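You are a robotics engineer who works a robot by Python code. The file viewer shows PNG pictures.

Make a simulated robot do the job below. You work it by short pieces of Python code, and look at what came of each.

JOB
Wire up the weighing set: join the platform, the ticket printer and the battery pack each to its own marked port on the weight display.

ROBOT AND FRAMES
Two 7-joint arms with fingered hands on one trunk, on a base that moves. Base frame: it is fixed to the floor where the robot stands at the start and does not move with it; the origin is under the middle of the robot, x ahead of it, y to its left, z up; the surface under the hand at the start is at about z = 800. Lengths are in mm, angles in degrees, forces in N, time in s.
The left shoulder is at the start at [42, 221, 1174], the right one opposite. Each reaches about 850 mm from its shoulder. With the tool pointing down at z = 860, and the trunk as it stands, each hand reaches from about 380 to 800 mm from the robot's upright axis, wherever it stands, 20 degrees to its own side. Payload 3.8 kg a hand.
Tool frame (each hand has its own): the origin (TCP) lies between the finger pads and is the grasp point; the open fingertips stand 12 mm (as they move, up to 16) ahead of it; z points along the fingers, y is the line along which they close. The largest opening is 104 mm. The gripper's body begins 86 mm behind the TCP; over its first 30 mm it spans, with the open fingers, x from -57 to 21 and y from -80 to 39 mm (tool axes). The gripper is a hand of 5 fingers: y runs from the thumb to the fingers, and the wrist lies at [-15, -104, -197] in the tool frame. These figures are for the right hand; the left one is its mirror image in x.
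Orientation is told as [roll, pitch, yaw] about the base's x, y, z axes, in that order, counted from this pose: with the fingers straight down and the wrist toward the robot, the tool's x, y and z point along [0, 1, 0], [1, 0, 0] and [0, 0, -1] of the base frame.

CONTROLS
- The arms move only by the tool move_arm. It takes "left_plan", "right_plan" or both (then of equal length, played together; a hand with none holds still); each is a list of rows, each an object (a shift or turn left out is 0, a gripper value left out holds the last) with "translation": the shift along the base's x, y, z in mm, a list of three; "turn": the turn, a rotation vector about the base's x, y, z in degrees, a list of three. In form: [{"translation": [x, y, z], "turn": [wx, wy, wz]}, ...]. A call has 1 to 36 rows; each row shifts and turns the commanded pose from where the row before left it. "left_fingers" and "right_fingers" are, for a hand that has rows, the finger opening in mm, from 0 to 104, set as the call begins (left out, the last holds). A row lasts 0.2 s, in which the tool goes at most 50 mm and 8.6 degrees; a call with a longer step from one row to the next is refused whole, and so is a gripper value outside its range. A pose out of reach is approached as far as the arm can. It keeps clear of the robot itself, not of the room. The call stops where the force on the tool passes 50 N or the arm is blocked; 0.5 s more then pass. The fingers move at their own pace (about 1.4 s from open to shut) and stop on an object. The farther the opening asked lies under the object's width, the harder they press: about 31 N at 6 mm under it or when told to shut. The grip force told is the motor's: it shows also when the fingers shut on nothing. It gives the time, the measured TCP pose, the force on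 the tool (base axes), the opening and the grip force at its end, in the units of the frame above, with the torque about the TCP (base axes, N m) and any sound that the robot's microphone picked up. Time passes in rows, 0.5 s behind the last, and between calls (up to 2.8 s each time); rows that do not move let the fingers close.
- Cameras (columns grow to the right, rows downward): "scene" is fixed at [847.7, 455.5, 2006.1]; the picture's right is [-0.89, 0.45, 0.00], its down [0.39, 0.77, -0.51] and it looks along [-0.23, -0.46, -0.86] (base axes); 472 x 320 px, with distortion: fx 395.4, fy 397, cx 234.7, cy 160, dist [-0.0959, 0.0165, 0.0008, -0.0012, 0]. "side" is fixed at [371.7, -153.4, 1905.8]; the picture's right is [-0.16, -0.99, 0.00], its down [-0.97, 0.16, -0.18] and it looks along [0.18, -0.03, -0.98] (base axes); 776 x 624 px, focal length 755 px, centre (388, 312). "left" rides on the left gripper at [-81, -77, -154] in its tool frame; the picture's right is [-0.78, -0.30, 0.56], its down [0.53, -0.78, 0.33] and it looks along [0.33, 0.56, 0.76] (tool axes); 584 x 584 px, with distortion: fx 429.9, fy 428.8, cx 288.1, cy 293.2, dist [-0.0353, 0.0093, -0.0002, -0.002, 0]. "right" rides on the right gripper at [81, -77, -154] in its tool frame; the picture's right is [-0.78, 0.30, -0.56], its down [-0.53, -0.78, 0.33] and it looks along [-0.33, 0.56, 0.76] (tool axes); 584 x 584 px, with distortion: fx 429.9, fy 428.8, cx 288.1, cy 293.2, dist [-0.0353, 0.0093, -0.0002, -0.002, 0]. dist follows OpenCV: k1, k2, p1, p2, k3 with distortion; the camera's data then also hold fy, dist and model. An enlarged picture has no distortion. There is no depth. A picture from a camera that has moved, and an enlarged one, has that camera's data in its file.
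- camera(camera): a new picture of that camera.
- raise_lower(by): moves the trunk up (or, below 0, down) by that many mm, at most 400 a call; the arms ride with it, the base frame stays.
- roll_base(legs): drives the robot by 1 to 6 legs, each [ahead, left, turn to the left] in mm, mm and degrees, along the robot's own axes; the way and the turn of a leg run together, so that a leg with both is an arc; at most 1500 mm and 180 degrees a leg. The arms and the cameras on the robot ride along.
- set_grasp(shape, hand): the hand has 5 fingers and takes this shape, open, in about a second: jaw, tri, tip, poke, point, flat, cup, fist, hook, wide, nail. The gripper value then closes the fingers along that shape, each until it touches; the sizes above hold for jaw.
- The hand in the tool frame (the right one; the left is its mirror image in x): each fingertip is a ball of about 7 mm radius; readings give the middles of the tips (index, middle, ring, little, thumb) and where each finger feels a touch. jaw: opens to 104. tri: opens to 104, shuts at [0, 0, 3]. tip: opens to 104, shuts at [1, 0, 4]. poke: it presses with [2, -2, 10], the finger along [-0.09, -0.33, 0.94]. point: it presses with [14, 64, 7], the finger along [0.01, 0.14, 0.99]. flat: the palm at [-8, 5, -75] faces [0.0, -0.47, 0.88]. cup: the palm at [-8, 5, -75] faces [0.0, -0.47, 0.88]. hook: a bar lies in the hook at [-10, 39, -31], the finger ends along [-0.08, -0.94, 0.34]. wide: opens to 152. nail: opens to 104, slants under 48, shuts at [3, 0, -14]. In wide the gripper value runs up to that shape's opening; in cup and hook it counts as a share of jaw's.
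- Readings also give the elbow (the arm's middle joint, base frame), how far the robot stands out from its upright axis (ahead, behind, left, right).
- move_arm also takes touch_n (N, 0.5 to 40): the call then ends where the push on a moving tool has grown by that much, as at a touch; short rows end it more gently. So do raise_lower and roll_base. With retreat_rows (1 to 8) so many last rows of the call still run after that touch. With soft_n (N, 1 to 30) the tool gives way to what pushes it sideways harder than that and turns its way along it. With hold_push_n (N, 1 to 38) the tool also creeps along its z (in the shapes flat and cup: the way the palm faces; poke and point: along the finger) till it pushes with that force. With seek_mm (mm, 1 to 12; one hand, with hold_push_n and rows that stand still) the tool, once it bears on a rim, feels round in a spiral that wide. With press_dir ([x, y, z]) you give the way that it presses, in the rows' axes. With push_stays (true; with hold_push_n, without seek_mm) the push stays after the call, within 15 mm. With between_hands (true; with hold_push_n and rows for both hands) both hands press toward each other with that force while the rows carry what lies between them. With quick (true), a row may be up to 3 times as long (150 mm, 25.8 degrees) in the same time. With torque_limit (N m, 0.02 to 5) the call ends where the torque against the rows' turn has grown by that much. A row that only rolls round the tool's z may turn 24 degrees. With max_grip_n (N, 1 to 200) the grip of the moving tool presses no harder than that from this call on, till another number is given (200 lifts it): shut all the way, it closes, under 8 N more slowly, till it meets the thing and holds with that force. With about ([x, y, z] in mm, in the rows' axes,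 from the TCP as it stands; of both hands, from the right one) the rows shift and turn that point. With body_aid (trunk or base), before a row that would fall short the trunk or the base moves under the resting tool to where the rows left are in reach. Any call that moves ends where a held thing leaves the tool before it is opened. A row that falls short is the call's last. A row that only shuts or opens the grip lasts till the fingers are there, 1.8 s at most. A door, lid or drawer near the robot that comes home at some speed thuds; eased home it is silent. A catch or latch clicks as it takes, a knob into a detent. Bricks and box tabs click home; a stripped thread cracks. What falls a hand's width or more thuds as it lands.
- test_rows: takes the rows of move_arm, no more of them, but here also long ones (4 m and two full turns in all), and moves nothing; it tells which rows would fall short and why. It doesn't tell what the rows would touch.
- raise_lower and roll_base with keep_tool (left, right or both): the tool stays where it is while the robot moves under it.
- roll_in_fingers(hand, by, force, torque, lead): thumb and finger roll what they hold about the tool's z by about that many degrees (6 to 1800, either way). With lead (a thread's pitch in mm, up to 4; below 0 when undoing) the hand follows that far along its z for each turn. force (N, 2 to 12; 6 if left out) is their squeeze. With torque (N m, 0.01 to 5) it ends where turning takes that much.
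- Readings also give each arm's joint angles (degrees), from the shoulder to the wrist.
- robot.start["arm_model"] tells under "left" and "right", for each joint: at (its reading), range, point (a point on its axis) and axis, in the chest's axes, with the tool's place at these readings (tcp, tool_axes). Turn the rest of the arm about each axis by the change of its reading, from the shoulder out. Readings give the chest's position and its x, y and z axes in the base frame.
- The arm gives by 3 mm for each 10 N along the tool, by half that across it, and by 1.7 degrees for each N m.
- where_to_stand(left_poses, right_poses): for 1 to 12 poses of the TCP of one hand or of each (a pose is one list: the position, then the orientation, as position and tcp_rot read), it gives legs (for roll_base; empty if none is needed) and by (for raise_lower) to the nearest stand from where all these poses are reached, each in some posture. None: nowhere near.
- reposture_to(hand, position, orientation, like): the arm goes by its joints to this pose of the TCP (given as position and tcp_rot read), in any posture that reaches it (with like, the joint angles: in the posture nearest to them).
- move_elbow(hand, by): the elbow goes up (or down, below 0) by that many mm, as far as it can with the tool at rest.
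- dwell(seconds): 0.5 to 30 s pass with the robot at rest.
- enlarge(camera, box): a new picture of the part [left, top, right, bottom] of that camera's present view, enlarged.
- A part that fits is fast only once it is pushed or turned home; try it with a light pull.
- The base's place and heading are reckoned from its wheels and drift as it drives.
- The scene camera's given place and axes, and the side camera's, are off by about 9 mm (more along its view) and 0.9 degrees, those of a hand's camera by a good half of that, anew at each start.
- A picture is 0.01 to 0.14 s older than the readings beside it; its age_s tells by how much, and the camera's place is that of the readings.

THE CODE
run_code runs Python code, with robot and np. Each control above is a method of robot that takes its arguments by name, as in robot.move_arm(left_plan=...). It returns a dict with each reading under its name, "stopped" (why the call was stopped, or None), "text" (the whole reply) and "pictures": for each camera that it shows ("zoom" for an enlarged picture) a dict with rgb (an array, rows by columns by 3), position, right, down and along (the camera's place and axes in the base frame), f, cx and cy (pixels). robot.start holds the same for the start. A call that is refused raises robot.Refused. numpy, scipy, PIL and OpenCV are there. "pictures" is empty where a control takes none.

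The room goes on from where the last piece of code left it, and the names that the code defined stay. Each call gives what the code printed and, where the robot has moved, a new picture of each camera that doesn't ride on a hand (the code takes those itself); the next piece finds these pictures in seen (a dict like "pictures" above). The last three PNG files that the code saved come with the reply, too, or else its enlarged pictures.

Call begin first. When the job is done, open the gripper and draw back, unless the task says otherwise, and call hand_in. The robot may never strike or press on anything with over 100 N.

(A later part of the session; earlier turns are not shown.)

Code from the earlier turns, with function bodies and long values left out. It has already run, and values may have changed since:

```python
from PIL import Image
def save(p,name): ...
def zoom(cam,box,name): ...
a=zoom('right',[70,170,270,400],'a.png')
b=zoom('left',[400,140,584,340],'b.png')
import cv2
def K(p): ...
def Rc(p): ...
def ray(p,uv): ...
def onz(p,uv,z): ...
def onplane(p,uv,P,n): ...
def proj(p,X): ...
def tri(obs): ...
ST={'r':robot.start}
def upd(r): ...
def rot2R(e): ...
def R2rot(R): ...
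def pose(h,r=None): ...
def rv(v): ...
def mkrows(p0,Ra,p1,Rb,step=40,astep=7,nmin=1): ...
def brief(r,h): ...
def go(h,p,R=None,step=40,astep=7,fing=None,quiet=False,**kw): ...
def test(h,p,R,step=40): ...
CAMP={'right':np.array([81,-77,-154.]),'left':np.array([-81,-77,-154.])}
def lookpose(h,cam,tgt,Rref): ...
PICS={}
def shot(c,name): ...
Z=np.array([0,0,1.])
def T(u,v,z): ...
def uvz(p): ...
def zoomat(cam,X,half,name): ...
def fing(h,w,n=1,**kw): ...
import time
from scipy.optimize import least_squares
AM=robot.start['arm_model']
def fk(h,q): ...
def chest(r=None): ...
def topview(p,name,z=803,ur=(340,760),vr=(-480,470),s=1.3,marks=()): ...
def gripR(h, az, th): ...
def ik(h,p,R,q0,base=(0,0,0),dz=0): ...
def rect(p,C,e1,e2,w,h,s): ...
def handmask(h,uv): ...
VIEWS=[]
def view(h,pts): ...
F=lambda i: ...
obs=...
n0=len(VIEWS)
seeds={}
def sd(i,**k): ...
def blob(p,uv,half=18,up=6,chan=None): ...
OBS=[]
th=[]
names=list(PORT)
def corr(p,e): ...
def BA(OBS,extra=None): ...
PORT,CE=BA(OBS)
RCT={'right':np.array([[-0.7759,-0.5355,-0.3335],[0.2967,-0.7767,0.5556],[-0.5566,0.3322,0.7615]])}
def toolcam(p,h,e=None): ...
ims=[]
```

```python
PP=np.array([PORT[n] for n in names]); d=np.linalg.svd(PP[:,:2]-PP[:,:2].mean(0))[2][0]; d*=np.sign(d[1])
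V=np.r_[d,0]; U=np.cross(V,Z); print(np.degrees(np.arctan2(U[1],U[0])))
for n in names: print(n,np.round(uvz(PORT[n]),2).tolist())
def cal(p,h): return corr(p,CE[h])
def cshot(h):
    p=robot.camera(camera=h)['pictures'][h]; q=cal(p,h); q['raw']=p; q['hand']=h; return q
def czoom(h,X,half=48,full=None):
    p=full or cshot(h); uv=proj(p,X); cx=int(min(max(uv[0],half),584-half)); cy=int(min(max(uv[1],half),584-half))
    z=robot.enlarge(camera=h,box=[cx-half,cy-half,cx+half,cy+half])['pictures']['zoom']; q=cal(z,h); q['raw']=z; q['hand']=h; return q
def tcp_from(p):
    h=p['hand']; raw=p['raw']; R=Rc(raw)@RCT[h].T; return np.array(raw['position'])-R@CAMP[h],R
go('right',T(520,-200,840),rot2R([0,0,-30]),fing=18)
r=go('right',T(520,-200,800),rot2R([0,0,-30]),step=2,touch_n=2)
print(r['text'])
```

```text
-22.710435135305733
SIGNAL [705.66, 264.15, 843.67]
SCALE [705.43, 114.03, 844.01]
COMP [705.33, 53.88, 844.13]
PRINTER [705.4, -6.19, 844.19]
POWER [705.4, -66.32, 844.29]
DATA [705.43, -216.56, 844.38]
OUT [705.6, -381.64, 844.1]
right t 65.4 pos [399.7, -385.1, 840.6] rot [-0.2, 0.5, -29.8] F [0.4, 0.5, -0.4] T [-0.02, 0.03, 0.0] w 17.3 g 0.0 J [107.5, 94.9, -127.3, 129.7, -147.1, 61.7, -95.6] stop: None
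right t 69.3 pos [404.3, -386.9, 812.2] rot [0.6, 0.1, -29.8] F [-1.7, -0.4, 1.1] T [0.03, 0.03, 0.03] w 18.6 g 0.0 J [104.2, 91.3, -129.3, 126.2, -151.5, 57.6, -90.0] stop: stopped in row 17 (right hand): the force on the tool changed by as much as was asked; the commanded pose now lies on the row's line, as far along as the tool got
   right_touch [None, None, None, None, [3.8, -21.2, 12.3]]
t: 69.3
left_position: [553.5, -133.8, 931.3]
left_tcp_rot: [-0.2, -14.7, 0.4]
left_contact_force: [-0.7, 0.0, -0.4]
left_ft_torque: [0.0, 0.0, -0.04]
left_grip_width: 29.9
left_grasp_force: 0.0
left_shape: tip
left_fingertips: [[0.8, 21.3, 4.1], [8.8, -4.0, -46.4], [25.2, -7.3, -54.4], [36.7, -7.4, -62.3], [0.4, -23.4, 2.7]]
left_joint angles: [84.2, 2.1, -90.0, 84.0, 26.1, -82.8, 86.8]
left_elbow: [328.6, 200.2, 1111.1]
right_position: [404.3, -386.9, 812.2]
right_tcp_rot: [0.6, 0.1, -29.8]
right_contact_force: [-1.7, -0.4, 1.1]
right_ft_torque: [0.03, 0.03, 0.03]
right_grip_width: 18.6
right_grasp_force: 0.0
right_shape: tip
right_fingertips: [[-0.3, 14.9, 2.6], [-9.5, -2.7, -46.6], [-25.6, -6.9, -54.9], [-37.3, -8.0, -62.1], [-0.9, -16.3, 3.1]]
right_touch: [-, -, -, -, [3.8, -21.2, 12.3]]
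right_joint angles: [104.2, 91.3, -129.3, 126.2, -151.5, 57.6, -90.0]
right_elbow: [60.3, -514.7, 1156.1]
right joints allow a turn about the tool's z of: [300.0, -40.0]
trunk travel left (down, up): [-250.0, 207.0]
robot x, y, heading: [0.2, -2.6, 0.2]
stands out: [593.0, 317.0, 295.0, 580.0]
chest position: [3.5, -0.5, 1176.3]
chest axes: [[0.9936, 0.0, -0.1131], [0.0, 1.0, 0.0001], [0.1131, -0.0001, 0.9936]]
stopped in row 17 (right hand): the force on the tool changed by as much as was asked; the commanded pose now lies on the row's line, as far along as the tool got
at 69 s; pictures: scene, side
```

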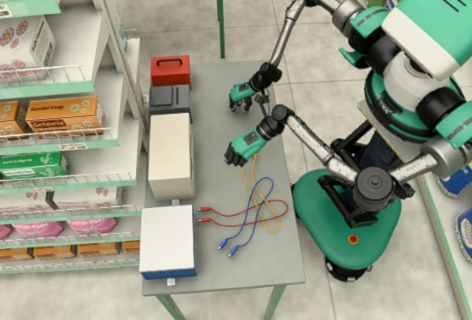

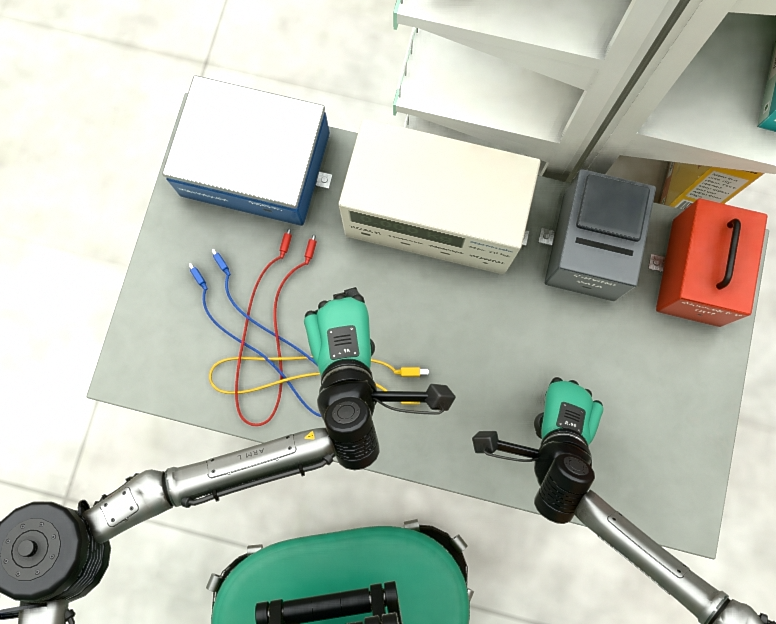

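```python
go('right',T(520,-200,930),rot2R([0,0,-30]),quiet=True)
from scipy import ndimage as ndi
def cmask(p,col):
    im=cv2.GaussianBlur(np.asarray(p['rgb']).astype(np.float32),(0,0),0.8); r,g,b=im[...,0],im[...,1],im[...,2]; s=r+g+b+20
    if col=='red': return (r-np.maximum(g,b))/s>0.17
    if col=='blue': return ((b-np.maximum(r,g))/s>0.10)
    return ((np.minimum(r,g)-b)/s>0.17)
DIM={'red':dict(L=27,W=12,H=12,SL=10,S0=8,S1=6,TL=8,TW=5.5,TH=5.5),'blue':dict(L=27,W=18,H=10,SL=10,S0=8,S1=6,TL=8,TW=13,TH=4.5),'yellow':dict(L=27,W=18,H=13,SL=10,S0=8,S1=6,TL=12,TW=12,TH=8)}
sph=np.array([[np.cos(a)*np.cos(e),np.sin(a)*np.cos(e),np.sin(e)] for a in np.arange(0,6.28,np.pi/6) for e in np.radians([-90,-60,-30,0,30,60,90])])
ang=np.arange(0,6.28,np.pi/16)
def ring(x,d): return np.c_[np.full(len(ang),x),d/2*np.cos(ang),d/2*np.sin(ang)]
def parts(col,D=None):
    # plug frame: x to the tip, y along the wide way, z along the thin way; origin at the body's middle
    D=D or DIM[col]; L,W,H=D['L'],D['W'],D['H']; rr=1.4
    if col=='red':
        body=np.vstack([ring(s*(L/2-rr+rr*np.sin(t)),W-2*rr+2*rr*np.cos(t)) for s in(-1,1) for t in np.radians([0,30,60,90])])
        tip=np.vstack([ring(L/2,D['TW']),ring(L/2+D['TL']-1.5,D['TW']),ring(L/2+D['TL'],D['TW']-3)])
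    else:
        body=np.vstack([sph*rr+np.array([a*(L/2-rr),b*(W/2-rr),c*(H/2-rr)]) for a in(-1,1) for b in(-1,1) for c in(-1,1)])
        tip=np.array([[x,b*(D['TW']/2-k),c*(D['TH']/2-k)] for x,k in((L/2,0),(L/2+D['TL']-1.5,0),(L/2+D['TL'],1.5)) for b in(-1,1) for c in(-1,1)])
    rel=np.vstack([ring(-L/2,D['S0']),ring(-L/2-D['SL'],D['S1'])])
    return body,rel,tip
def hullof(p,P): 
    uv=proj(p,P); return uv[cv2.convexHull(uv.astype(np.float32),returnPoints=False).ravel()]
def sdpoly(H,Q):
    A=H;B=np.roll(H,-1,0);E=B-A;l2=(E**2).sum(1)+1e-12
    Dq=Q[:,None,:]-A[None]; t=np.clip((Dq*E).sum(2)/l2,0,1); d=np.linalg.norm(Dq-t[...,None]*E,axis=2).min(1)
    cr=E[None,:,0]*Dq[...,1]-E[None,:,1]*Dq[...,0]; ins=(cr>=0).all(1)|(cr<=0).all(1)
    return np.where(ins,-d,d)
def edgepts(p,col,skipdark=False):
    m=cmask(p,col); m=ndi.binary_opening(m,iterations=1)
    cs,_=cv2.findContours(m.astype(np.uint8),cv2.RETR_LIST,cv2.CHAIN_APPROX_NONE)
    if not cs: return np.zeros((0,2))
    Q=np.vstack([c[:,0,:] for c in cs if len(c)>30]).astype(float); Hh,Ww=m.shape
    Q=Q[(Q[:,0]>2)&(Q[:,1]>2)&(Q[:,0]<Ww-3)&(Q[:,1]<Hh-3)]
    if 'occ' in p: Q=Q[~p['occ'][Q[:,1].astype(int),Q[:,0].astype(int)]]
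    return Q[::3]
def plugR(az,roll=0,pitch=0):
    d=np.cos(np.radians(az))*U+np.sin(np.radians(az))*V
    return np.array([d,np.cross(Z,d),Z]).T@rv([0,-pitch,0])@rv([roll,0,0])
def plugang(R):
    d=R[:,0]; az=np.degrees(np.arctan2(d@V,d@U)); pi=np.degrees(np.arcsin(d[2])); B=plugR(az,0,pi).T@R
    return np.array([az,np.degrees(np.arctan2(B[2,1],B[1,1])),pi])
def fitplug(pics,col,c0,R0_,sig=(20,20,20,30,30,30),dims=(),gates=(6,3,1.5,1.0),usesr=True):
    Qs=[edgepts(p,col) for p in pics]; sig=np.array(sig,float); D0=dict(DIM[col])
    x=np.r_[np.zeros(6),[D0[k] for k in dims]]
    def un(x):
        D=dict(D0); D.update({k:x[6+i] for i,k in enumerate(dims)}); return c0+x[:3],rv(x[3:6])@R0_,D
    def dist(x,Qs):
        c,R,D=un(x); b,s,t=parts(col,D); out=[]
        for p,Q in zip(pics,Qs):
            if len(Q)==0: out.append((np.zeros(0),np.zeros(0),np.zeros(0))); continue
            sc=((c-p['position'])@p['along'])/p['f']
            db=sdpoly(hullof(p,c+b@R.T),Q)*sc; ds=sdpoly(hullof(p,c+s@R.T),Q)*sc
            out.append((np.minimum(db,ds),Q,sc))
        return out
    for g in gates:
        c,R,D=un(x); b,s,t=parts(col,D); sel=[]
        for p,(d,Q,sc) in zip(pics,dist(x,Qs)):
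            if len(d)==0: sel.append(np.zeros((0,2))); continue
            ok=np.abs(d)<g
            ok&=np.linalg.norm(Q-proj(p,c-R[:,0]*(D['L']/2+D['SL']+1)),axis=1)*sc>5.5
            ok&=sdpoly(hullof(p,c+t@R.T),Q)*sc>(0.8 if R[:,0]@(c-p['position'])<0.1*np.linalg.norm(c-p['position']) else -9)
            sel.append(Q[ok])
        def f(x): return np.r_[np.concatenate([o[0] for o in dist(x,sel)])/0.3,x[:6]/sig*3]
        s_=least_squares(f,x,loss='soft_l1',diff_step=None,x_scale=1.0,max_nfev=25); x=s_.x
    c,R,D=un(x); rms=np.sqrt(np.mean((s_.fun[:-6]*0.3)**2))
    return c,R,D,rms
def overlay(p,col,c,R,D=None):
    im=np.asarray(p['rgb']).astype(np.uint8).copy()
    for P in parts(col,D): cv2.polylines(im,[np.round(hullof(p,c+P@R.T)*8).astype(np.int32)],True,(0,255,0),1,cv2.LINE_AA,3)
    return im
def show(ims,name='a.png',h=584):
    Image.fromarray(np.hstack([cv2.resize(np.asarray(i).astype(np.uint8),(int(i.shape[1]*h/i.shape[0]),h),interpolation=cv2.INTER_AREA) for i in ims])).save(name)
lb=cal(PICS['lb1'],'left'); bb=cal(b,'left'); ry=cal(PICS['ry1'],'right'); tz=cal(PICS['tipzleft'],'left')
t0=time.time()
c=onz(lb,(275,190),809); az=lambda p,a_,b_,z:(lambda d:np.degrees(np.arctan2(d@V,d@U)))(onz(p,b_,z)-onz(p,a_,z))
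f1=fitplug([lb,cal(F(8),'left'),cal(F(12),'left')],'blue',c,plugR(az(lb,(400,197),(165,178),809),90),sig=(9,9,1,5,5,15),dims=('L','W','H','SL','S0','S1')); print(uvz(f1[0]),plugang(f1[1]),f1[2],f1[3],time.time()-t0)
c=onz(ry,(213,245),809)
f2=fitplug([ry,cal(F(6),'right'),cal(F(0),'right')],'yellow',c,plugR(az(ry,(125,120),(305,380),809),90),sig=(9,9,1,5,5,15),dims=('L','W','H','SL','S0','S1')); print(uvz(f2[0]),plugang(f2[1]),f2[2],f2[3])
c=onz(tz,(325,138),806)
f3=fitplug([tz,cal(F(11),'left'),cal(F(12),'left')],'red',c,plugR(0),sig=(9,9,1,5,5,15),dims=('L','W','SL','S0','S1')); print(uvz(f3[0]),plugang(f3[1]),f3[2],f3[3])
show([overlay(lb,'blue',*f1[:3]),overlay(ry,'yellow',*f2[:3]),overlay(tz,'red',*f3[:3])])
```

```text
[617.9 317.8 809.8] [47.4 92.6 -0.8] {'L': np.float64(27.56375521027979), 'W': np.float64(16.466863119847407), 'H': np.float64(9.015931729823121), 'SL': np.float64(13.991729652807509), 'S0': np.float64(-0.00021806007106989645), 'S1': np.float64(15.796932905722977), 'TL': 8, 'TW': 13, 'TH': 4.5} 0.3208844154700662 4.157346248626709
[488.5  -8.9 805.3] [-75.7  92.2  -0.8] {'L': np.float64(27.587048636413694), 'W': np.float64(19.04137980866602), 'H': np.float64(12.694339900877068), 'SL': np.float64(46.31484922452035), 'S0': np.float64(1.2953029840512371), 'S1': np.float64(43.059449208558675), 'TL': 12, 'TW': 12, 'TH': 8} 0.2975254011074997
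[671.3 192.7 805.1] [-0.4 -1.3  0.2] {'L': np.float64(29.14345554610833), 'W': np.float64(12.257199366312044), 'H': 12, 'SL': np.float64(197.31671534355002), 'S0': np.float64(2.588511981357312), 'S1': np.float64(128.39632351615782), 'TL': 8, 'TW': 5.5, 'TH': 5.5} 0.3621958811541712
at 70 s; pictures: scene, side, a.png
```

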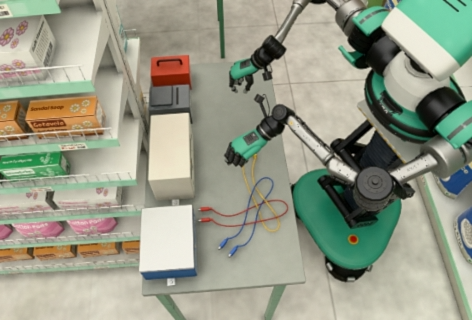

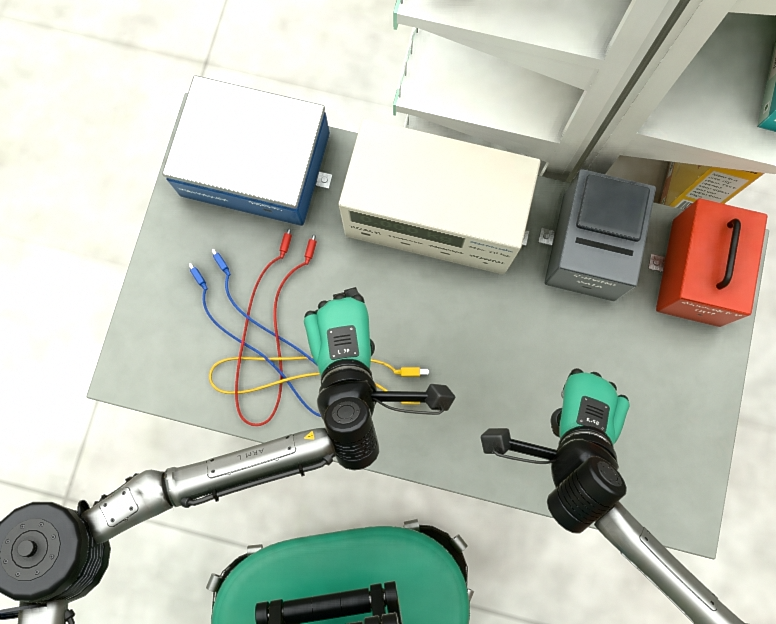

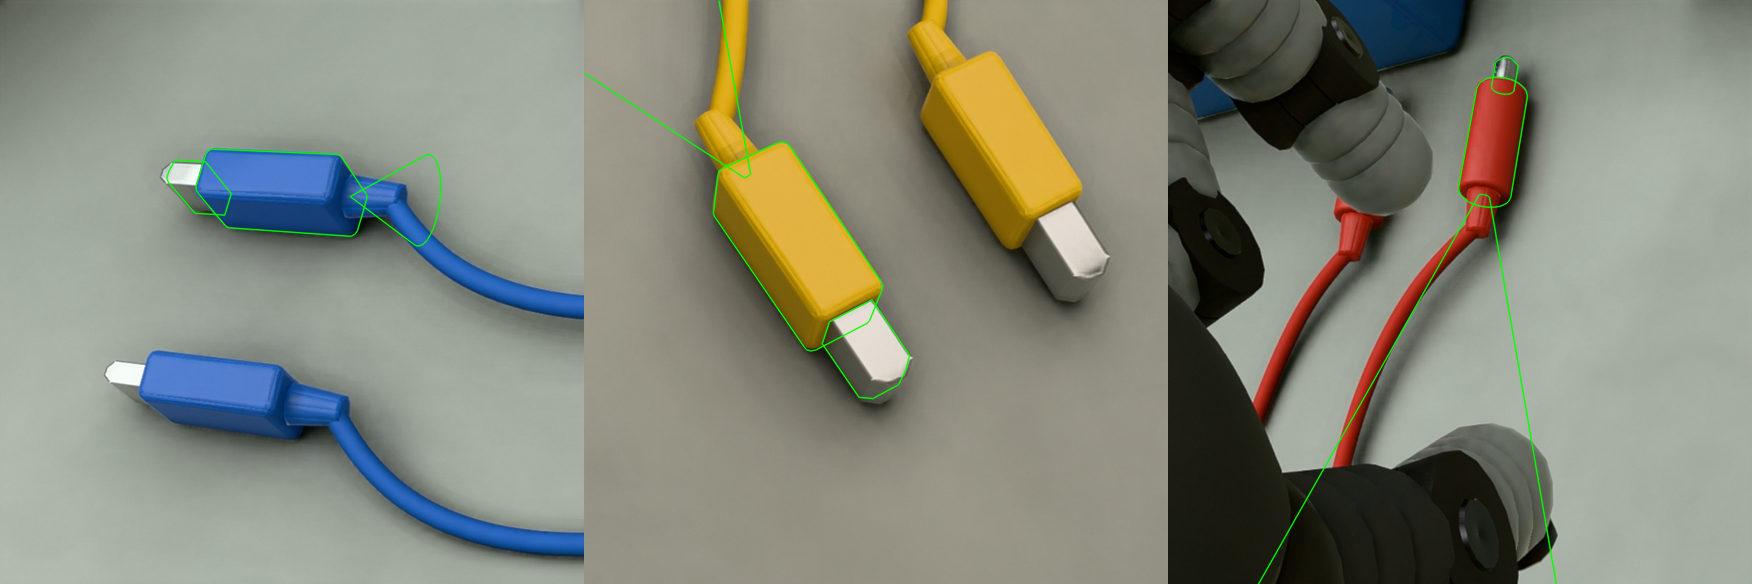

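```python
DIM={'red':dict(L=28.5,W=12,H=12,SL=10,S0=8,S1=5.5,TL=9,TW=5.5,TH=5.5),'blue':dict(L=27.5,W=17,H=9.3,SL=10,S0=8,S1=5.5,TL=9,TW=13,TH=4),'yellow':dict(L=27.6,W=18,H=12.6,SL=10,S0=8,S1=5.5,TL=13,TW=12,TH=7.5)}
f1=fitplug([lb],'blue',f1[0]*[1,1,0]+808.5*Z,plugR(47.4,90),sig=(9,9,.01,.01,.01,15),dims=('L','W','H')); print(uvz(f1[0]),plugang(f1[1]),f1[2],f1[3])
f2=fitplug([ry],'yellow',onz(ry,(213,245),809),plugR(-75.7,90),sig=(9,9,.01,.01,.01,15),dims=('L','W','H')); print(uvz(f2[0]),plugang(f2[1]),f2[2],f2[3])
f3=fitplug([tz],'red',onz(tz,(325,138),806),plugR(0),sig=(9,9,.01,.01,.01,15),dims=('L','W')); print(uvz(f3[0]),plugang(f3[1]),f3[2],f3[3])
show([overlay(lb,'blue',*f1[:3]),overlay(ry,'yellow',*f2[:3]),overlay(tz,'red',*f3[:3])])
ims=[]
for i,k in [(8,'SIGNAL'),(13,'SCALE'),(13,'PRINTER'),(6,'POWER'),(1,'DATA'),(2,'OUT')]:
    p=VIEWS[i]['z'].get(k,F(i)); im=rect(cal(p,VIEWS[i]['hand']),PORT[k],-V,-Z,24,24,12).copy()
    for j in range(0,288,24): cv2.line(im,(j,0),(j,6),(255,255,0)); cv2.line(im,(0,j),(6,j),(255,255,0))
    ims.append(im)
show(ims,'b.png',288)
```

```text
[618.8 318.  808.5] [47.4 90.  -0. ] {'L': np.float64(27.253523351774525), 'W': np.float64(16.869652966748973), 'H': np.float64(9.386203111380075), 'SL': 10, 'S0': 8, 'S1': 5.5, 'TL': 9, 'TW': 13, 'TH': 4} 0.08649767796677714
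[487.6 -10.  809. ] [-76.2  90.    0. ] {'L': np.float64(27.322998192009784), 'W': np.float64(17.734950016125627), 'H': np.float64(12.351380499212745), 'SL': 10, 'S0': 8, 'S1': 5.5, 'TL': 13, 'TW': 12, 'TH': 7.5} 0.09332260577115854
[670.8 191.9 806. ] [ 0.2 -0.  -0. ] {'L': np.float64(28.432769687743683), 'W': np.float64(12.364127142702905), 'H': 12, 'SL': 10, 'S0': 8, 'S1': 5.5, 'TL': 9, 'TW': 5.5, 'TH': 5.5} 0.11540845749477029
at 70 s; pictures: a.png, b.png
```

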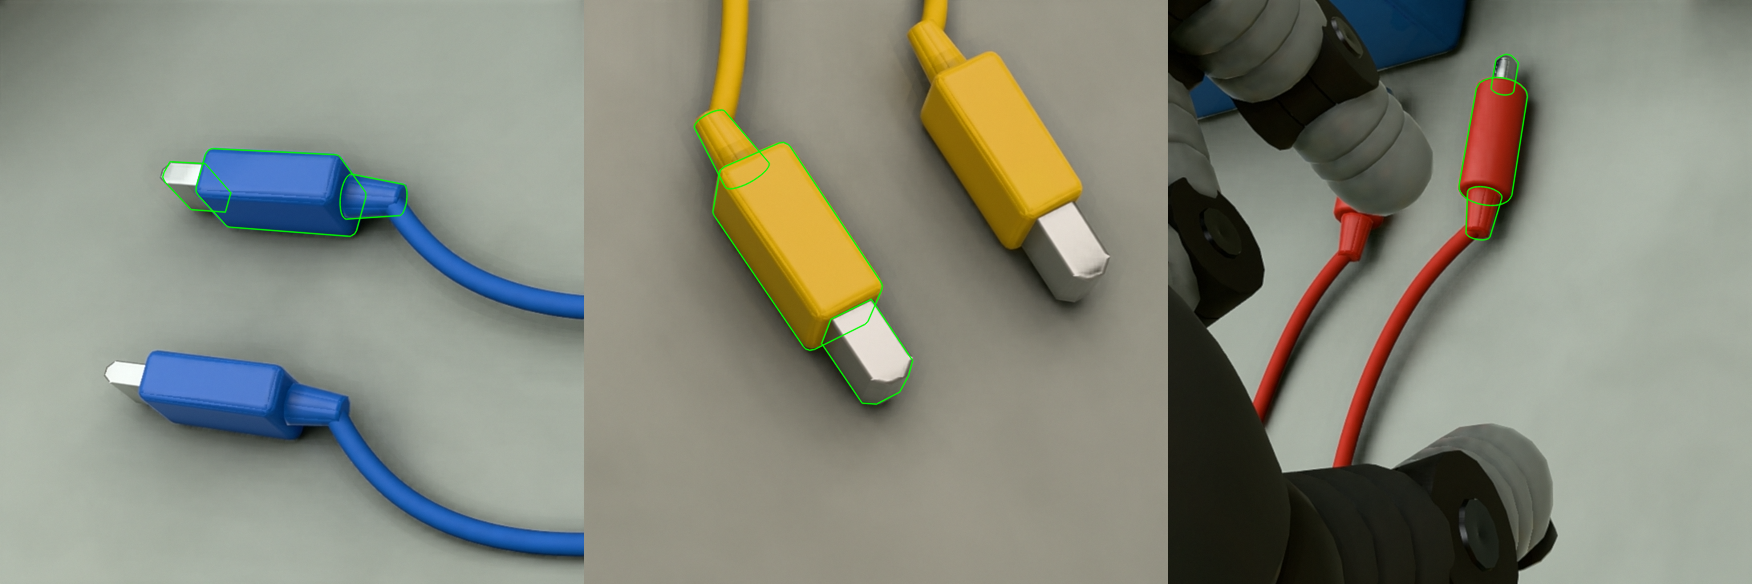

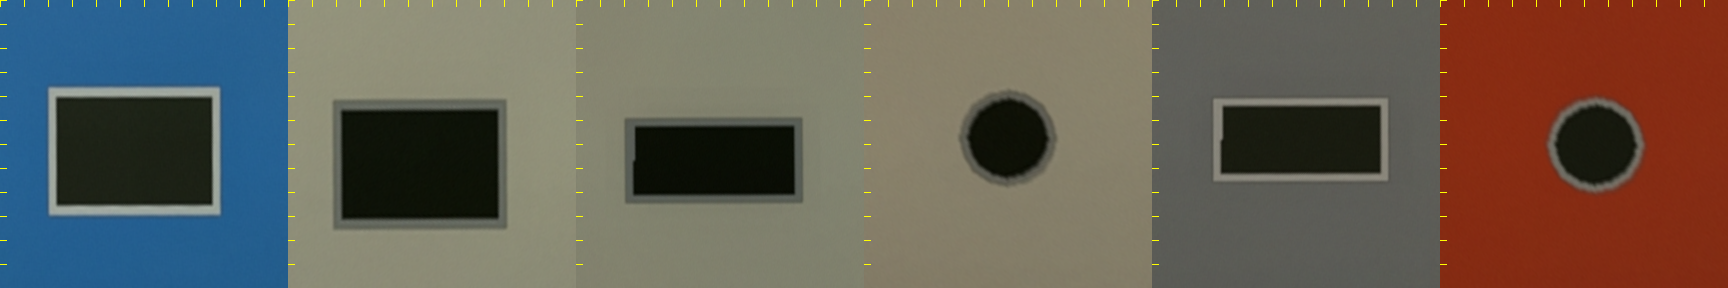

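```python
DIM['red'].update(L=28.2,W=12.3,H=12.3,TL=9); DIM['blue'].update(L=27.3,W=16.9,H=9.4,TW=12.4,TH=4.5); DIM['yellow'].update(L=27.3,W=17.7,H=12.4,TW=12,TH=8)
ims=[]
for k in ['SCALE','COMP','PRINTER']:
    z=czoom('left',PORT[k],24); im=z['rgb'].astype(np.float32); ims.append((255*(im/255)**0.45))
show(ims,'a.png')
go('left',T(600,250,880),rot2R([0,0,10]))
cb=T(618.8,318,808.5); z=czoom('left',cb+15*plugR(47)[:,0],30); z2=czoom('left',T(590,348,808.5)+15*plugR(47)[:,0],30)
show([z['rgb'],z2['rgb'],cshot('left')['rgb']],'b.png')
```

```text
left t 71.9 pos [649.1, 0.5, 879.2] rot [-0.4, -0.1, 9.8] F [0.4, -0.1, 0.5] T [-0.01, -0.05, 0.03] w 29.9 g 0.0 J [81.3, 10.1, -83.0, 64.1, 40.3, -71.8, 69.8] stop: None
at 72 s; pictures: scene, side, a.png, b.png
```

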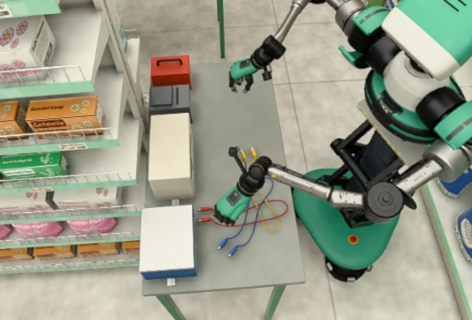

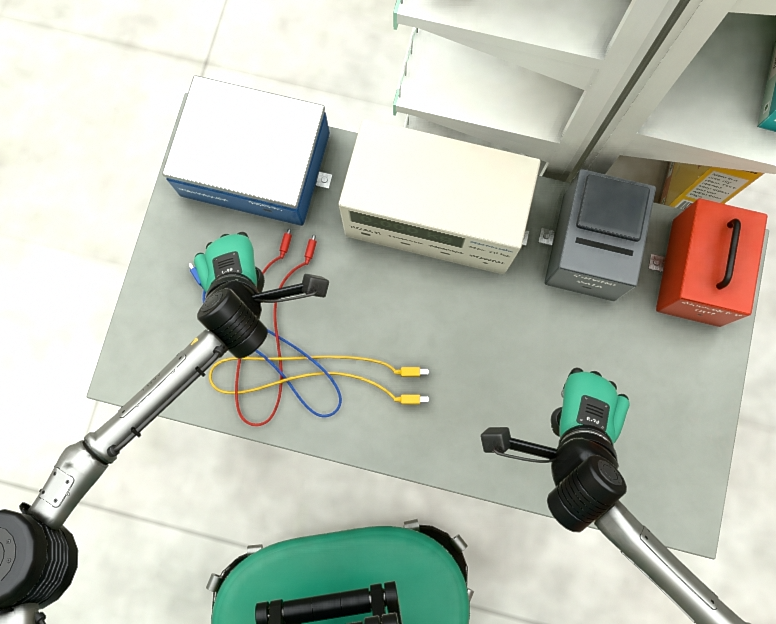

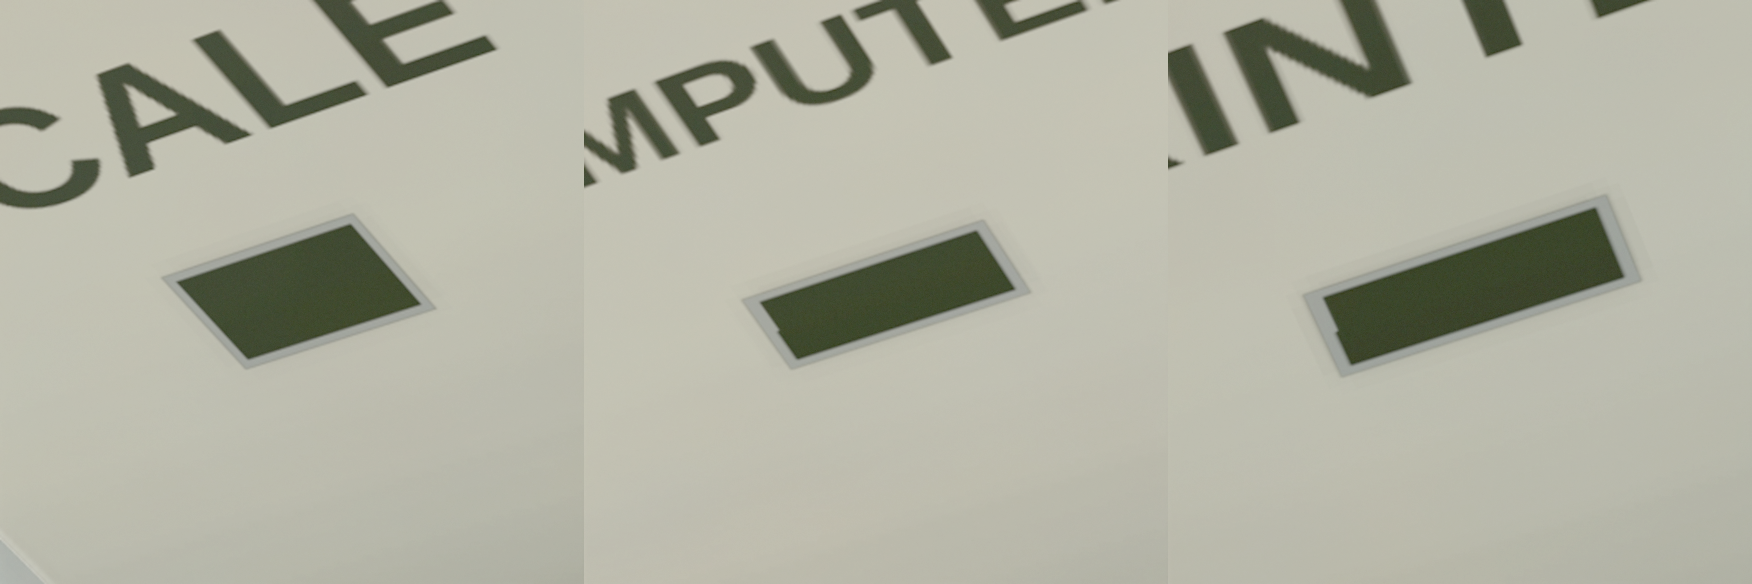

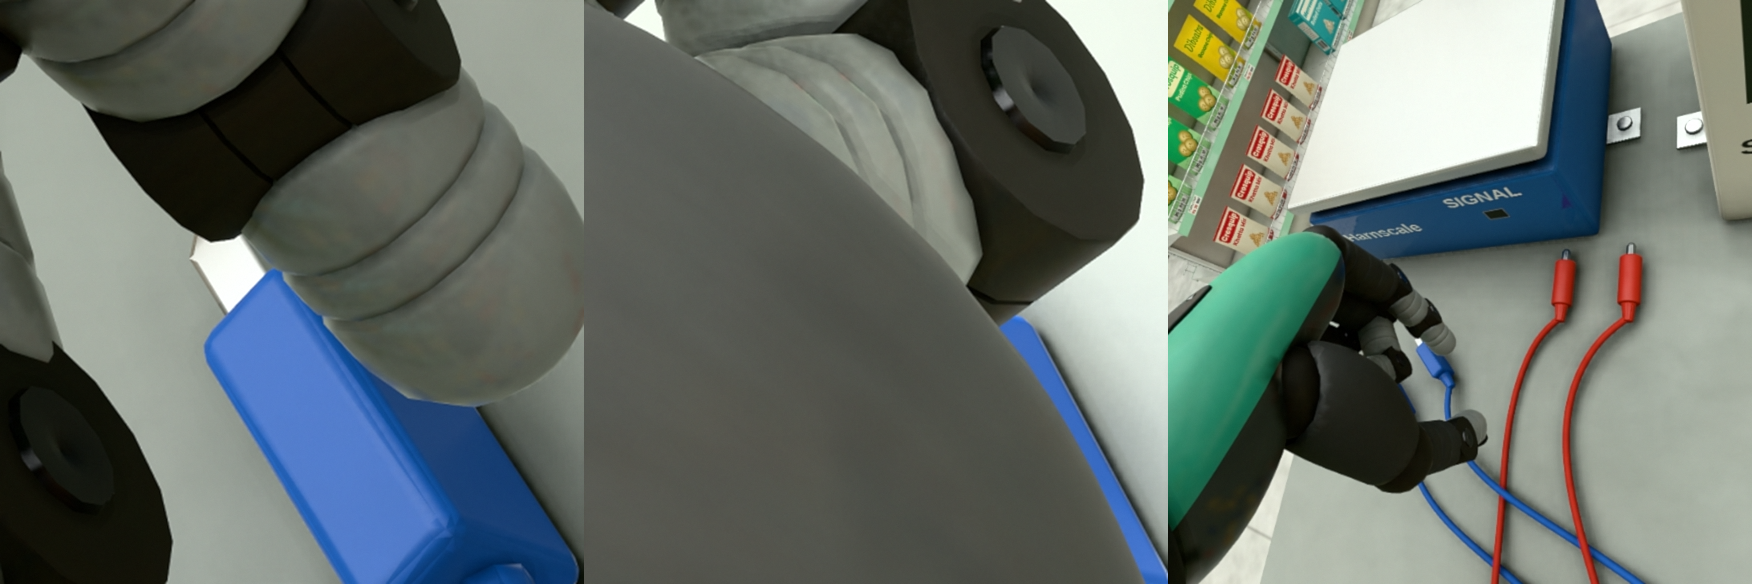

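```python
def chain(h,poses,q0=None):
    q=np.array(ST['r'][h+'_joint angles']) if q0 is None else q0
    for p,R in poses:
        q,e,m,el=ik(h,p,R,q); print(h,uvz(p),q,'err',round(e,1),'margin',round(m))
    return q
def trows(h,poses):
    p0,Ra=pose(h); rows=[]
    for p,R in poses: rows+=mkrows(p0,Ra,p,R,150,25); p0,Ra=p,R
    print(robot.test_rows(**{h+'_plan':rows})['text'])
ps=[(T(660,192,850),gripR('left',0,30)),(T(668,192,810),gripR('left',0,30)),(T(600,260,860),gripR('left',25,30)),(T(510,355,812),gripR('left',55,30))]
chain('left',ps); trows('left',ps)
def locate(h,col,c,az_,roll=0,half=55,free=False):
    z=czoom(h,c,half); D=DIM[col]; zz=800+(D['W'] if abs(roll)>45 else D['H'])/2
    f=fitplug([z],col,np.r_[c[:2],zz],plugR(az_,roll),sig=(15,15,.01,.01,.01,20),gates=(8,4,2,1))
    print('plug',uvz(f[0]),plugang(f[1]),'rms',round(f[3],2)); return f[0],f[1],z
go('left',T(650,192,870),gripR('left',0,30),fing=30)
go('left',T(655,192,835),gripR('left',0,30),step=15)
c,Rp,z=locate('left','red',T(671,192,806),0)
show([overlay(z,'red',c,Rp),cshot('left')['rgb']])
```

```text
left [660. 192. 850.] [ 78.4 -23.  -89.5  20.4  29.  -71.5 135.6] err 5.5 margin 0
left [668. 192. 810.] [ 74.2 -23.  -89.8  17.7  25.7 -64.8 137.5] err 18.1 margin 0
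left [600. 260. 860.] [ 74.8 -16.9 -73.1  28.9  15.1 -94.4 148.5] err 0.1 margin 6
left [510. 355. 812.] [  59.4  -13.4  -34.1   34.6  -22.2 -107.7  157.2] err 0.0 margin 7
left hand would fall short: row 3, 4, 5 (row 3: joint 2 at its end (1 is at the shoulder); short by 8.0 mm and 5.0 degrees; another posture of the arm reaches the last pose; with body_aid the robot looks for a place from which the rows are in reach)
left fingertips at the last pose, as now bent (base frame): [[598.0, 149.0, 809.0], [584.0, 109.0, 849.0], [571.0, 97.0, 848.0], [560.0, 89.0, 848.0], [622.0, 110.0, 810.0]]
left t 74.4 pos [673.9, -75.5, 870.1] rot [-29.8, 0.1, 67.3] F [0.0, 0.0, 0.7] T [0.0, -0.01, -0.03] w 29.9 g 0.1 J [78.8, -21.4, -83.8, 24.9, 24.7, -76.8, 134.2] stop: None
left t 75.2 pos [676.1, -73.3, 858.3] rot [-29.8, 0.0, 67.2] F [0.2, -1.2, -0.4] T [0.0, 0.01, -0.01] w 29.9 g 0.1 J [79.4, -23.6, -90.0, 19.9, 30.4, -73.3, 134.9] stop: None
plug [673.7 192.9 806.2] [ 0.1 -0.   0. ] rms 0.19
at 75 s; pictures: scene, side, a.png
```

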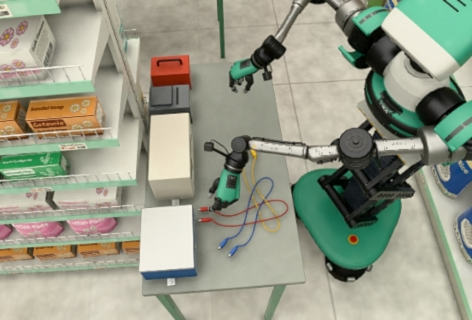

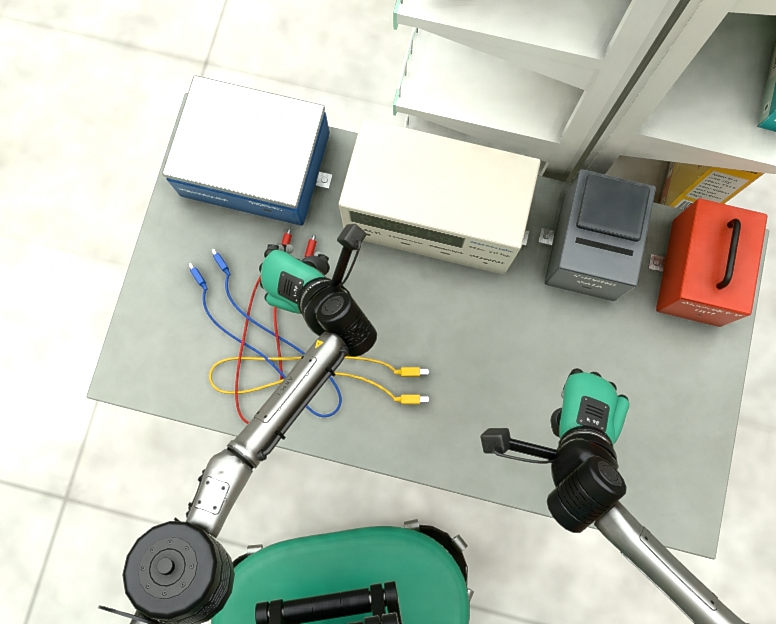

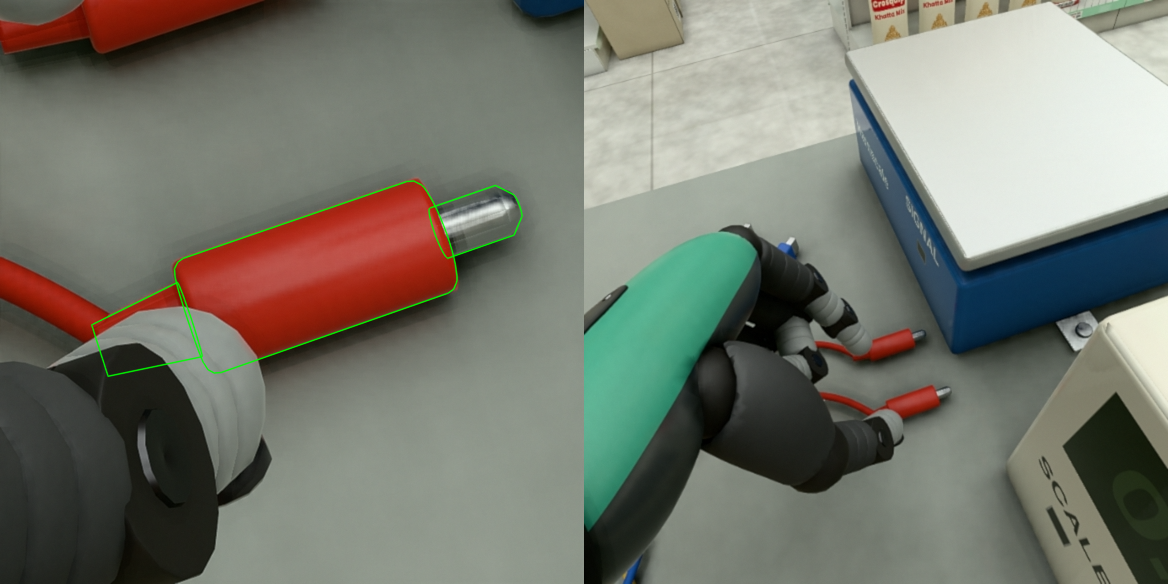

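```python
go('left',T(600,230,900),gripR('left',0,30),quiet=True)
ORG=np.zeros(3)
def T(u,v,z): return ORG+u*U+v*V+z*Z
def uvz(p): p=np.array(p)-ORG; return np.array([p@U,p@V,p[2]])
def basepose(bu,bv,hd):
    p=T(bu,bv,0); return (p[0],p[1],np.degrees(np.arctan2(U[1],U[0]))+hd)
def evalbase(h,poses,cands,q0=None):
    out=[]
    for cnd in cands:
        q=np.array(AM[h]['at']) if q0 is None else np.array(q0); ms=[]
        for p,R in poses:
            q,e,m,el=ik(h,p,R,q,basepose(*cnd)); ms.append(round(m if e<1 else -e))
        out.append((min(ms),cnd,ms))
    for o in sorted(out,reverse=True)[:6]: print(h,o)
t0=time.time()
cands=[(bu,bv,hd) for bu in (60,110) for bv in (-150,0,100) for hd in (0,15,30)]
evalbase('left',[(T(668,192,810),gripR('left',0,30)),(T(510,355,812),gripR('left',55,30)),(T(619,318,812),gripR('left',47,20)),(T(450,-50,812),gripR('left',-80,20))],cands)
cands=[(bu,bv,hd) for bu in (60,110) for bv in (100,250,400) for hd in (-25,0,20)]
evalbase('right',[(T(668,192,810),gripR('right',0,30)),(T(510,355,812),gripR('right',80,30))],cands)
print(time.time()-t0)
```

```text
left (11, (110, -150, 15), [31, 15, 15, 11])
left (10, (60, -150, 0), [29, 18, 20, 10])
left (5, (60, 0, 0), [20, 5, 7, 23])
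left (3, (110, 0, 0), [20, 4, 3, 17])
left (3, (60, 0, 15), [20, 3, 12, 33])
left (2, (110, 0, 15), [20, 2, 2, 25])
right (15, (110, 100, 20), [17, 15])
right (14, (60, 100, 20), [19, 14])
right (10, (60, 400, -25), [10, 10])
right (4, (110, 400, -25), [19, 4])
right (4, (60, 250, 0), [24, 4])
right (2, (110, 250, 0), [22, 2])
18.395931243896484
at 76 s; pictures: scene, side
```

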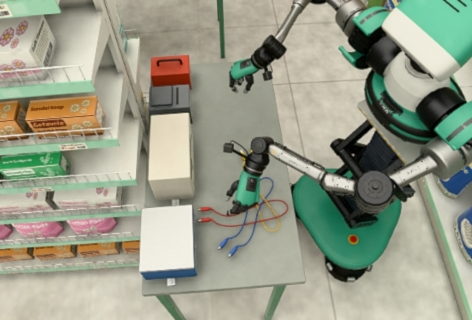

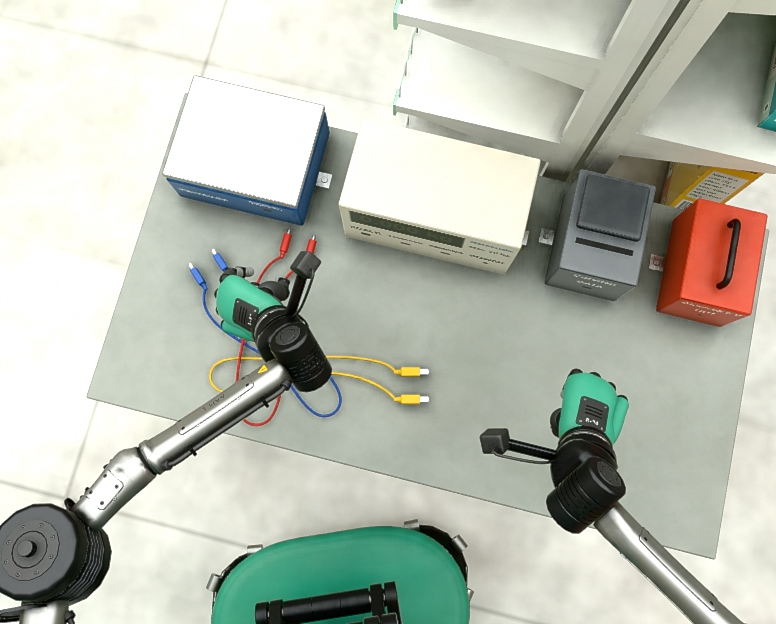

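```python
PUV={n:np.array([705.45,uvz(PORT[n])[1],844.1]) for n in names}
so=[(PICS['s1z'],(106,265),PUV['SCALE']),(PICS['s1z'],(225,293),PUV['COMP']),(PICS['s1z'],(344,322),PUV['PRINTER']),(PICS['s1z'],(463,351),PUV['POWER']),
(PICS['sb1'],(455,270),(618.8,318,808.5))]
cz=robot.enlarge(camera='side',box=[180,220,450,435])['pictures']['zoom']
so+=[(cz,(374,86),(672,192.3,806)),(cz,(663,518),(487.6,-10,809))]
s=least_squares(lambda e:np.concatenate([(proj(corr(p,e),T(*X))-uv)/p['f']*1100/0.7 for p,uv,X in so]+[e[:3]/9,e[3:]/0.9]),np.zeros(6)); SE=s.x; print(SE,np.round(s.fun,1))
U0,V0=U.copy(),V.copy()
def side(p):
    q=corr(p,SE); M=np.array([U,V,Z]).T@np.array([U0,V0,Z]); q['position']=ORG+M@q['position']
    for k in('right','down','along'): q[k]=M@q[k]
    return q
def topview(p=None,name='top.png',z=803,ur=(350,740),vr=(-490,470),s=1.4):
    p=side(p or robot.camera(camera='side')['pictures']['side'])
    im=rect(p,T(np.mean(ur),np.mean(vr),z),-V,-U,vr[1]-vr[0],ur[1]-ur[0],s).copy(); g=50 if s<4 else 10
    for u in range(int(np.ceil(ur[0]/g))*g,int(ur[1]),g):
        y=int((ur[1]-u)*s); cv2.putText(im,str(u),(2,y+4),0,0.4,(0,0,0))
        for v in range(int(np.ceil(vr[0]/g))*g,int(vr[1]),g): cv2.circle(im,(int((vr[1]-v)*s),y),1,(0,0,0),-1)
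    for v in range(int(np.ceil(vr[0]/g))*g,int(vr[1]),g): cv2.putText(im,str(v),(int((vr[1]-v)*s)-12,im.shape[0]-4),0,0.4,(0,0,0))
    Image.fromarray(im).save(name); return im
go('left',T(450,260,990),rot2R([0,-10,-10])); go('right',T(440,-220,1000),rot2R([0,-10,-20]))
def drive(bu,bv,hd,**kw):
    x,y,h=ST['r']['robot x, y, heading']; tx,ty,th=basepose(bu,bv,hd); d=rv([0,0,-h])@np.array([tx-x,ty-y,0])
    r=upd(robot.roll_base(legs=[[float(d[0]),float(d[1]),float(th-h)]],**kw)); print('want',round(tx),round(ty),round(th,1),'got',r['robot x, y, heading'],r['stopped']); return r
r=drive(80,-120,10); print(r['text'])
```

```text
[ -5.3  -4.7 -11.1   0.2   0.1  -1. ] [ 0.2 -1.2 -0.5 -0.5 -0.8 -0.3 -0.7 -0.1 -0.2 -0.3  1.5  0.6  0.4  1.7
 -0.6 -0.5 -1.2  0.2  0.1 -1.1]
left t 79.1 pos [518.0, 64.5, 989.2] rot [-0.2, -10.1, -10.1] F [-0.1, 0.1, -0.5] T [-0.01, -0.02, -0.02] w 29.9 g 0.1 J [100.7, 45.7, -96.0, 119.7, 46.3, -68.0, 74.5] stop: None
right t 80.1 pos [373.4, -383.4, 957.0] rot [0.0, -3.9, -26.7] F [0.4, 0.0, 0.1] T [-0.01, 0.0, 0.01] w 18.6 g 0.1 J [110.2, 110.0, -108.6, 143.8, -134.5, 72.0, -113.0] stop: None
want 27 -142 -12.7 got [12.0, -142.2, -13.0] None
t: 82.1
left_position: [530.9, -194.3, 990.1]
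left_tcp_rot: [-0.1, -10.2, -23.0]
left_contact_force: [0.5, 0.3, -0.2]
left_ft_torque: [0.01, 0.04, 0.02]
left_grip_width: 29.9
left_grasp_force: 0.0
left_shape: tip
left_fingertips: [[0.8, 21.3, 4.1], [8.8, -4.0, -46.4], [25.2, -7.3, -54.4], [36.7, -7.4, -62.3], [0.4, -23.4, 2.7]]
left_joint angles: [100.7, 45.6, -96.1, 119.8, 45.9, -68.3, 74.8]
left_elbow: [362.6, 198.9, 1189.2]
right_position: [287.7, -597.2, 958.8]
right_tcp_rot: [0.0, -4.0, -39.5]
right_contact_force: [0.4, 0.3, 0.2]
right_ft_torque: [0.01, -0.04, -0.01]
right_grip_width: 18.6
right_grasp_force: 0.0
right_shape: tip
right_fingertips: [[-0.3, 14.9, 2.6], [-9.5, -2.7, -46.6], [-25.6, -6.9, -54.9], [-37.3, -8.0, -62.1], [0.5, -15.9, 2.4]]
right_joint angles: [110.2, 109.9, -108.5, 143.7, -134.3, 72.0, -113.0]
right_elbow: [-131.6, -622.0, 1147.8]
trunk travel left (down, up): [-251.0, 205.0]
robot x, y, heading: [12.0, -142.2, -13.0]
stands out: [559.0, 354.0, 471.0, 575.0]
chest position: [12.3, -141.3, 1179.9]
chest axes: [[0.9684, -0.2232, -0.1116], [0.2246, 0.9745, -0.0005], [0.1088, -0.0246, 0.9938]]
at 82 s; pictures: scene, side, 162_zoom.png
```

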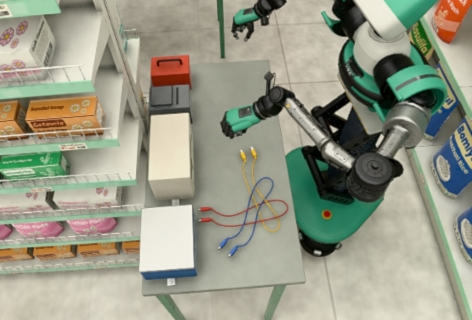

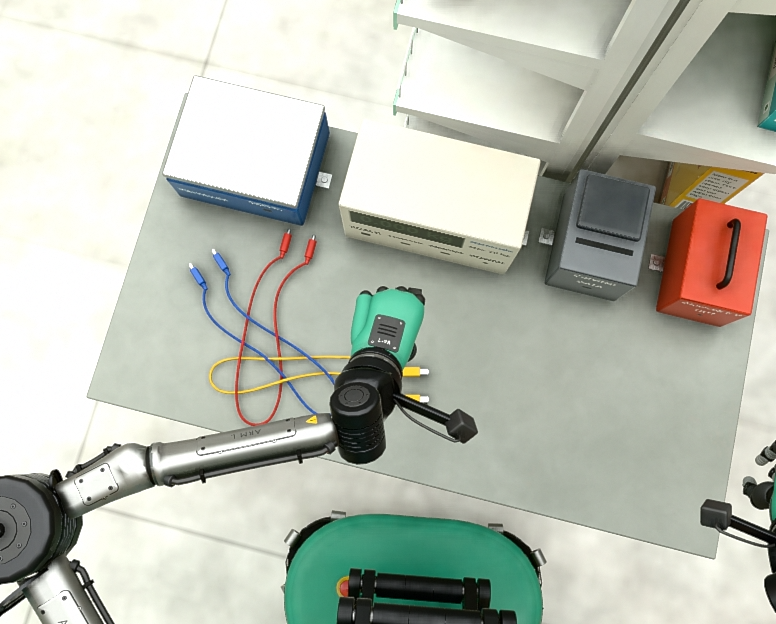

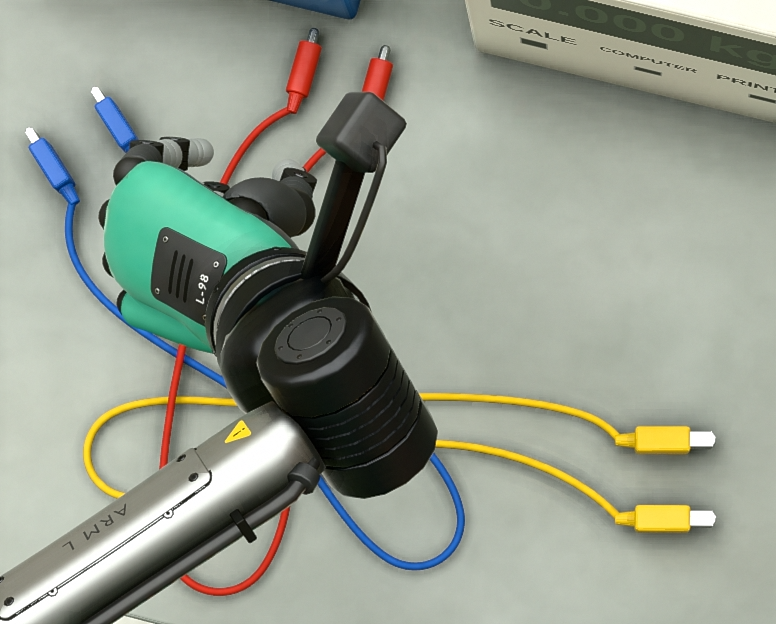

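```python
_go=go
def go(h,p,R=None,**kw):
    r=_go(h,p,R,**kw); e=np.linalg.norm(pose(h)[0]-p)
    if e>6 and not r['stopped']: print('!!! fell short by',round(e,1))
    return r
def portobs(h,keys=None,half=18):
    p=cshot(h); out=[]
    for k in (keys or names):
        X=T(*PUV[k]); d=X-p['position']
        if d@p['along']<50 or d@U/np.linalg.norm(d)<0.25: continue
        uv=proj(p,X)
        if min(uv)<20 or max(uv)>564 or handmask(h,uv): continue
        c,im=blob(p,uv,half); out.append((p,k,c,im))
    return out
def reloc(obs):
    global ORG,U,V
    ctr=np.mean([T(*PUV[o[1]]) for o in obs],0)*[1,1,0]
    ids=list({id(o[0]):0 for o in obs})
    def f(x):
        res=[x[:2]/15,[x[2]/1.0]]
        for j in range(len(ids)): res+=[x[3+6*j:6+6*j]/0.6,x[6+6*j:9+6*j]/0.1]
        for p,k,c,_ in obs:
            j=ids.index(id(p)); res.append((proj(corr(p,x[3+6*j:9+6*j]),ctr+rv([0,0,x[2]])@(T(*PUV[k])-ctr)+np.r_[x[:2],0])-c)/0.3)
        return np.concatenate(res)
    s=least_squares(f,np.zeros(3+6*len(ids))); x=s.x; Q=rv([0,0,x[2]]); print('reloc',np.round(x[:3],2).tolist(),'chi2',round(2*s.cost,1),[o[1] for o in obs])
    if 2*s.cost<10+4*len(obs): ORG=ctr+Q@(ORG-ctr)+np.r_[x[:2],0]; U=Q@U; V=Q@V
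    else: print('rejected')
o=portobs('left')
go('left',T(560,280,930),rot2R([0,-10,-35])); upd(robot.dwell(seconds=0.5)); o+=portobs('left'); reloc(o)
show([i[3] for i in o],'b.png',150)
ps=[(T(660,192,850),gripR('left',0,30)),(T(668,192,810),gripR('left',0,30)),(T(600,260,860),gripR('left',25,30)),(T(510,355,812),gripR('left',55,30))]
trows('left',ps)
go('left',T(645,192,880),gripR('left',0,30))
go('left',T(655,192,830),gripR('left',0,30),step=15); upd(robot.dwell(seconds=0.5))
c,Rp,z=locate('left','red',T(671,192,806),0)
show([overlay(z,'red',c,Rp),cshot('left')['rgb']])
```

```text
left t 84.1 pos [626.0, 42.4, 931.2] rot [0.0, -10.2, -34.6] F [0.4, 0.4, 0.0] T [-0.01, 0.01, 0.0] w 29.9 g 0.1 J [94.8, 77.2, -99.4, 103.5, 80.5, -32.6, 8.9] stop: None
reloc [0.71, 1.31, 0.1] chi2 4.5 ['PRINTER', 'POWER', 'SCALE', 'COMP']
every row is in reach
left fingertips at the last pose, as now bent (base frame): [[596.0, 151.0, 807.0], [581.0, 111.0, 847.0], [568.0, 99.0, 846.0], [556.0, 91.0, 846.0], [619.0, 112.0, 808.0]]
left t 88.0 pos [666.5, -71.8, 879.4] rot [-30.1, 0.0, 67.3] F [-0.5, 0.9, -0.5] T [-0.01, -0.02, -0.03] w 29.9 g 0.0 J [78.8, 37.4, -88.2, 90.1, 30.5, -91.1, 147.3] stop: None
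left t 89.3 pos [678.9, -75.6, 830.6] rot [-30.0, 0.0, 67.0] F [-0.7, 0.9, -0.2] T [0.0, 0.02, 0.0] w 29.9 g 0.1 J [75.5, 33.1, -90.6, 81.3, 28.1, -84.8, 148.7] stop: None
plug [671.  192.  806.1] [-0.1  0.   0. ] rms 0.1
at 90 s; pictures: scene, side, b.png, a.png
```

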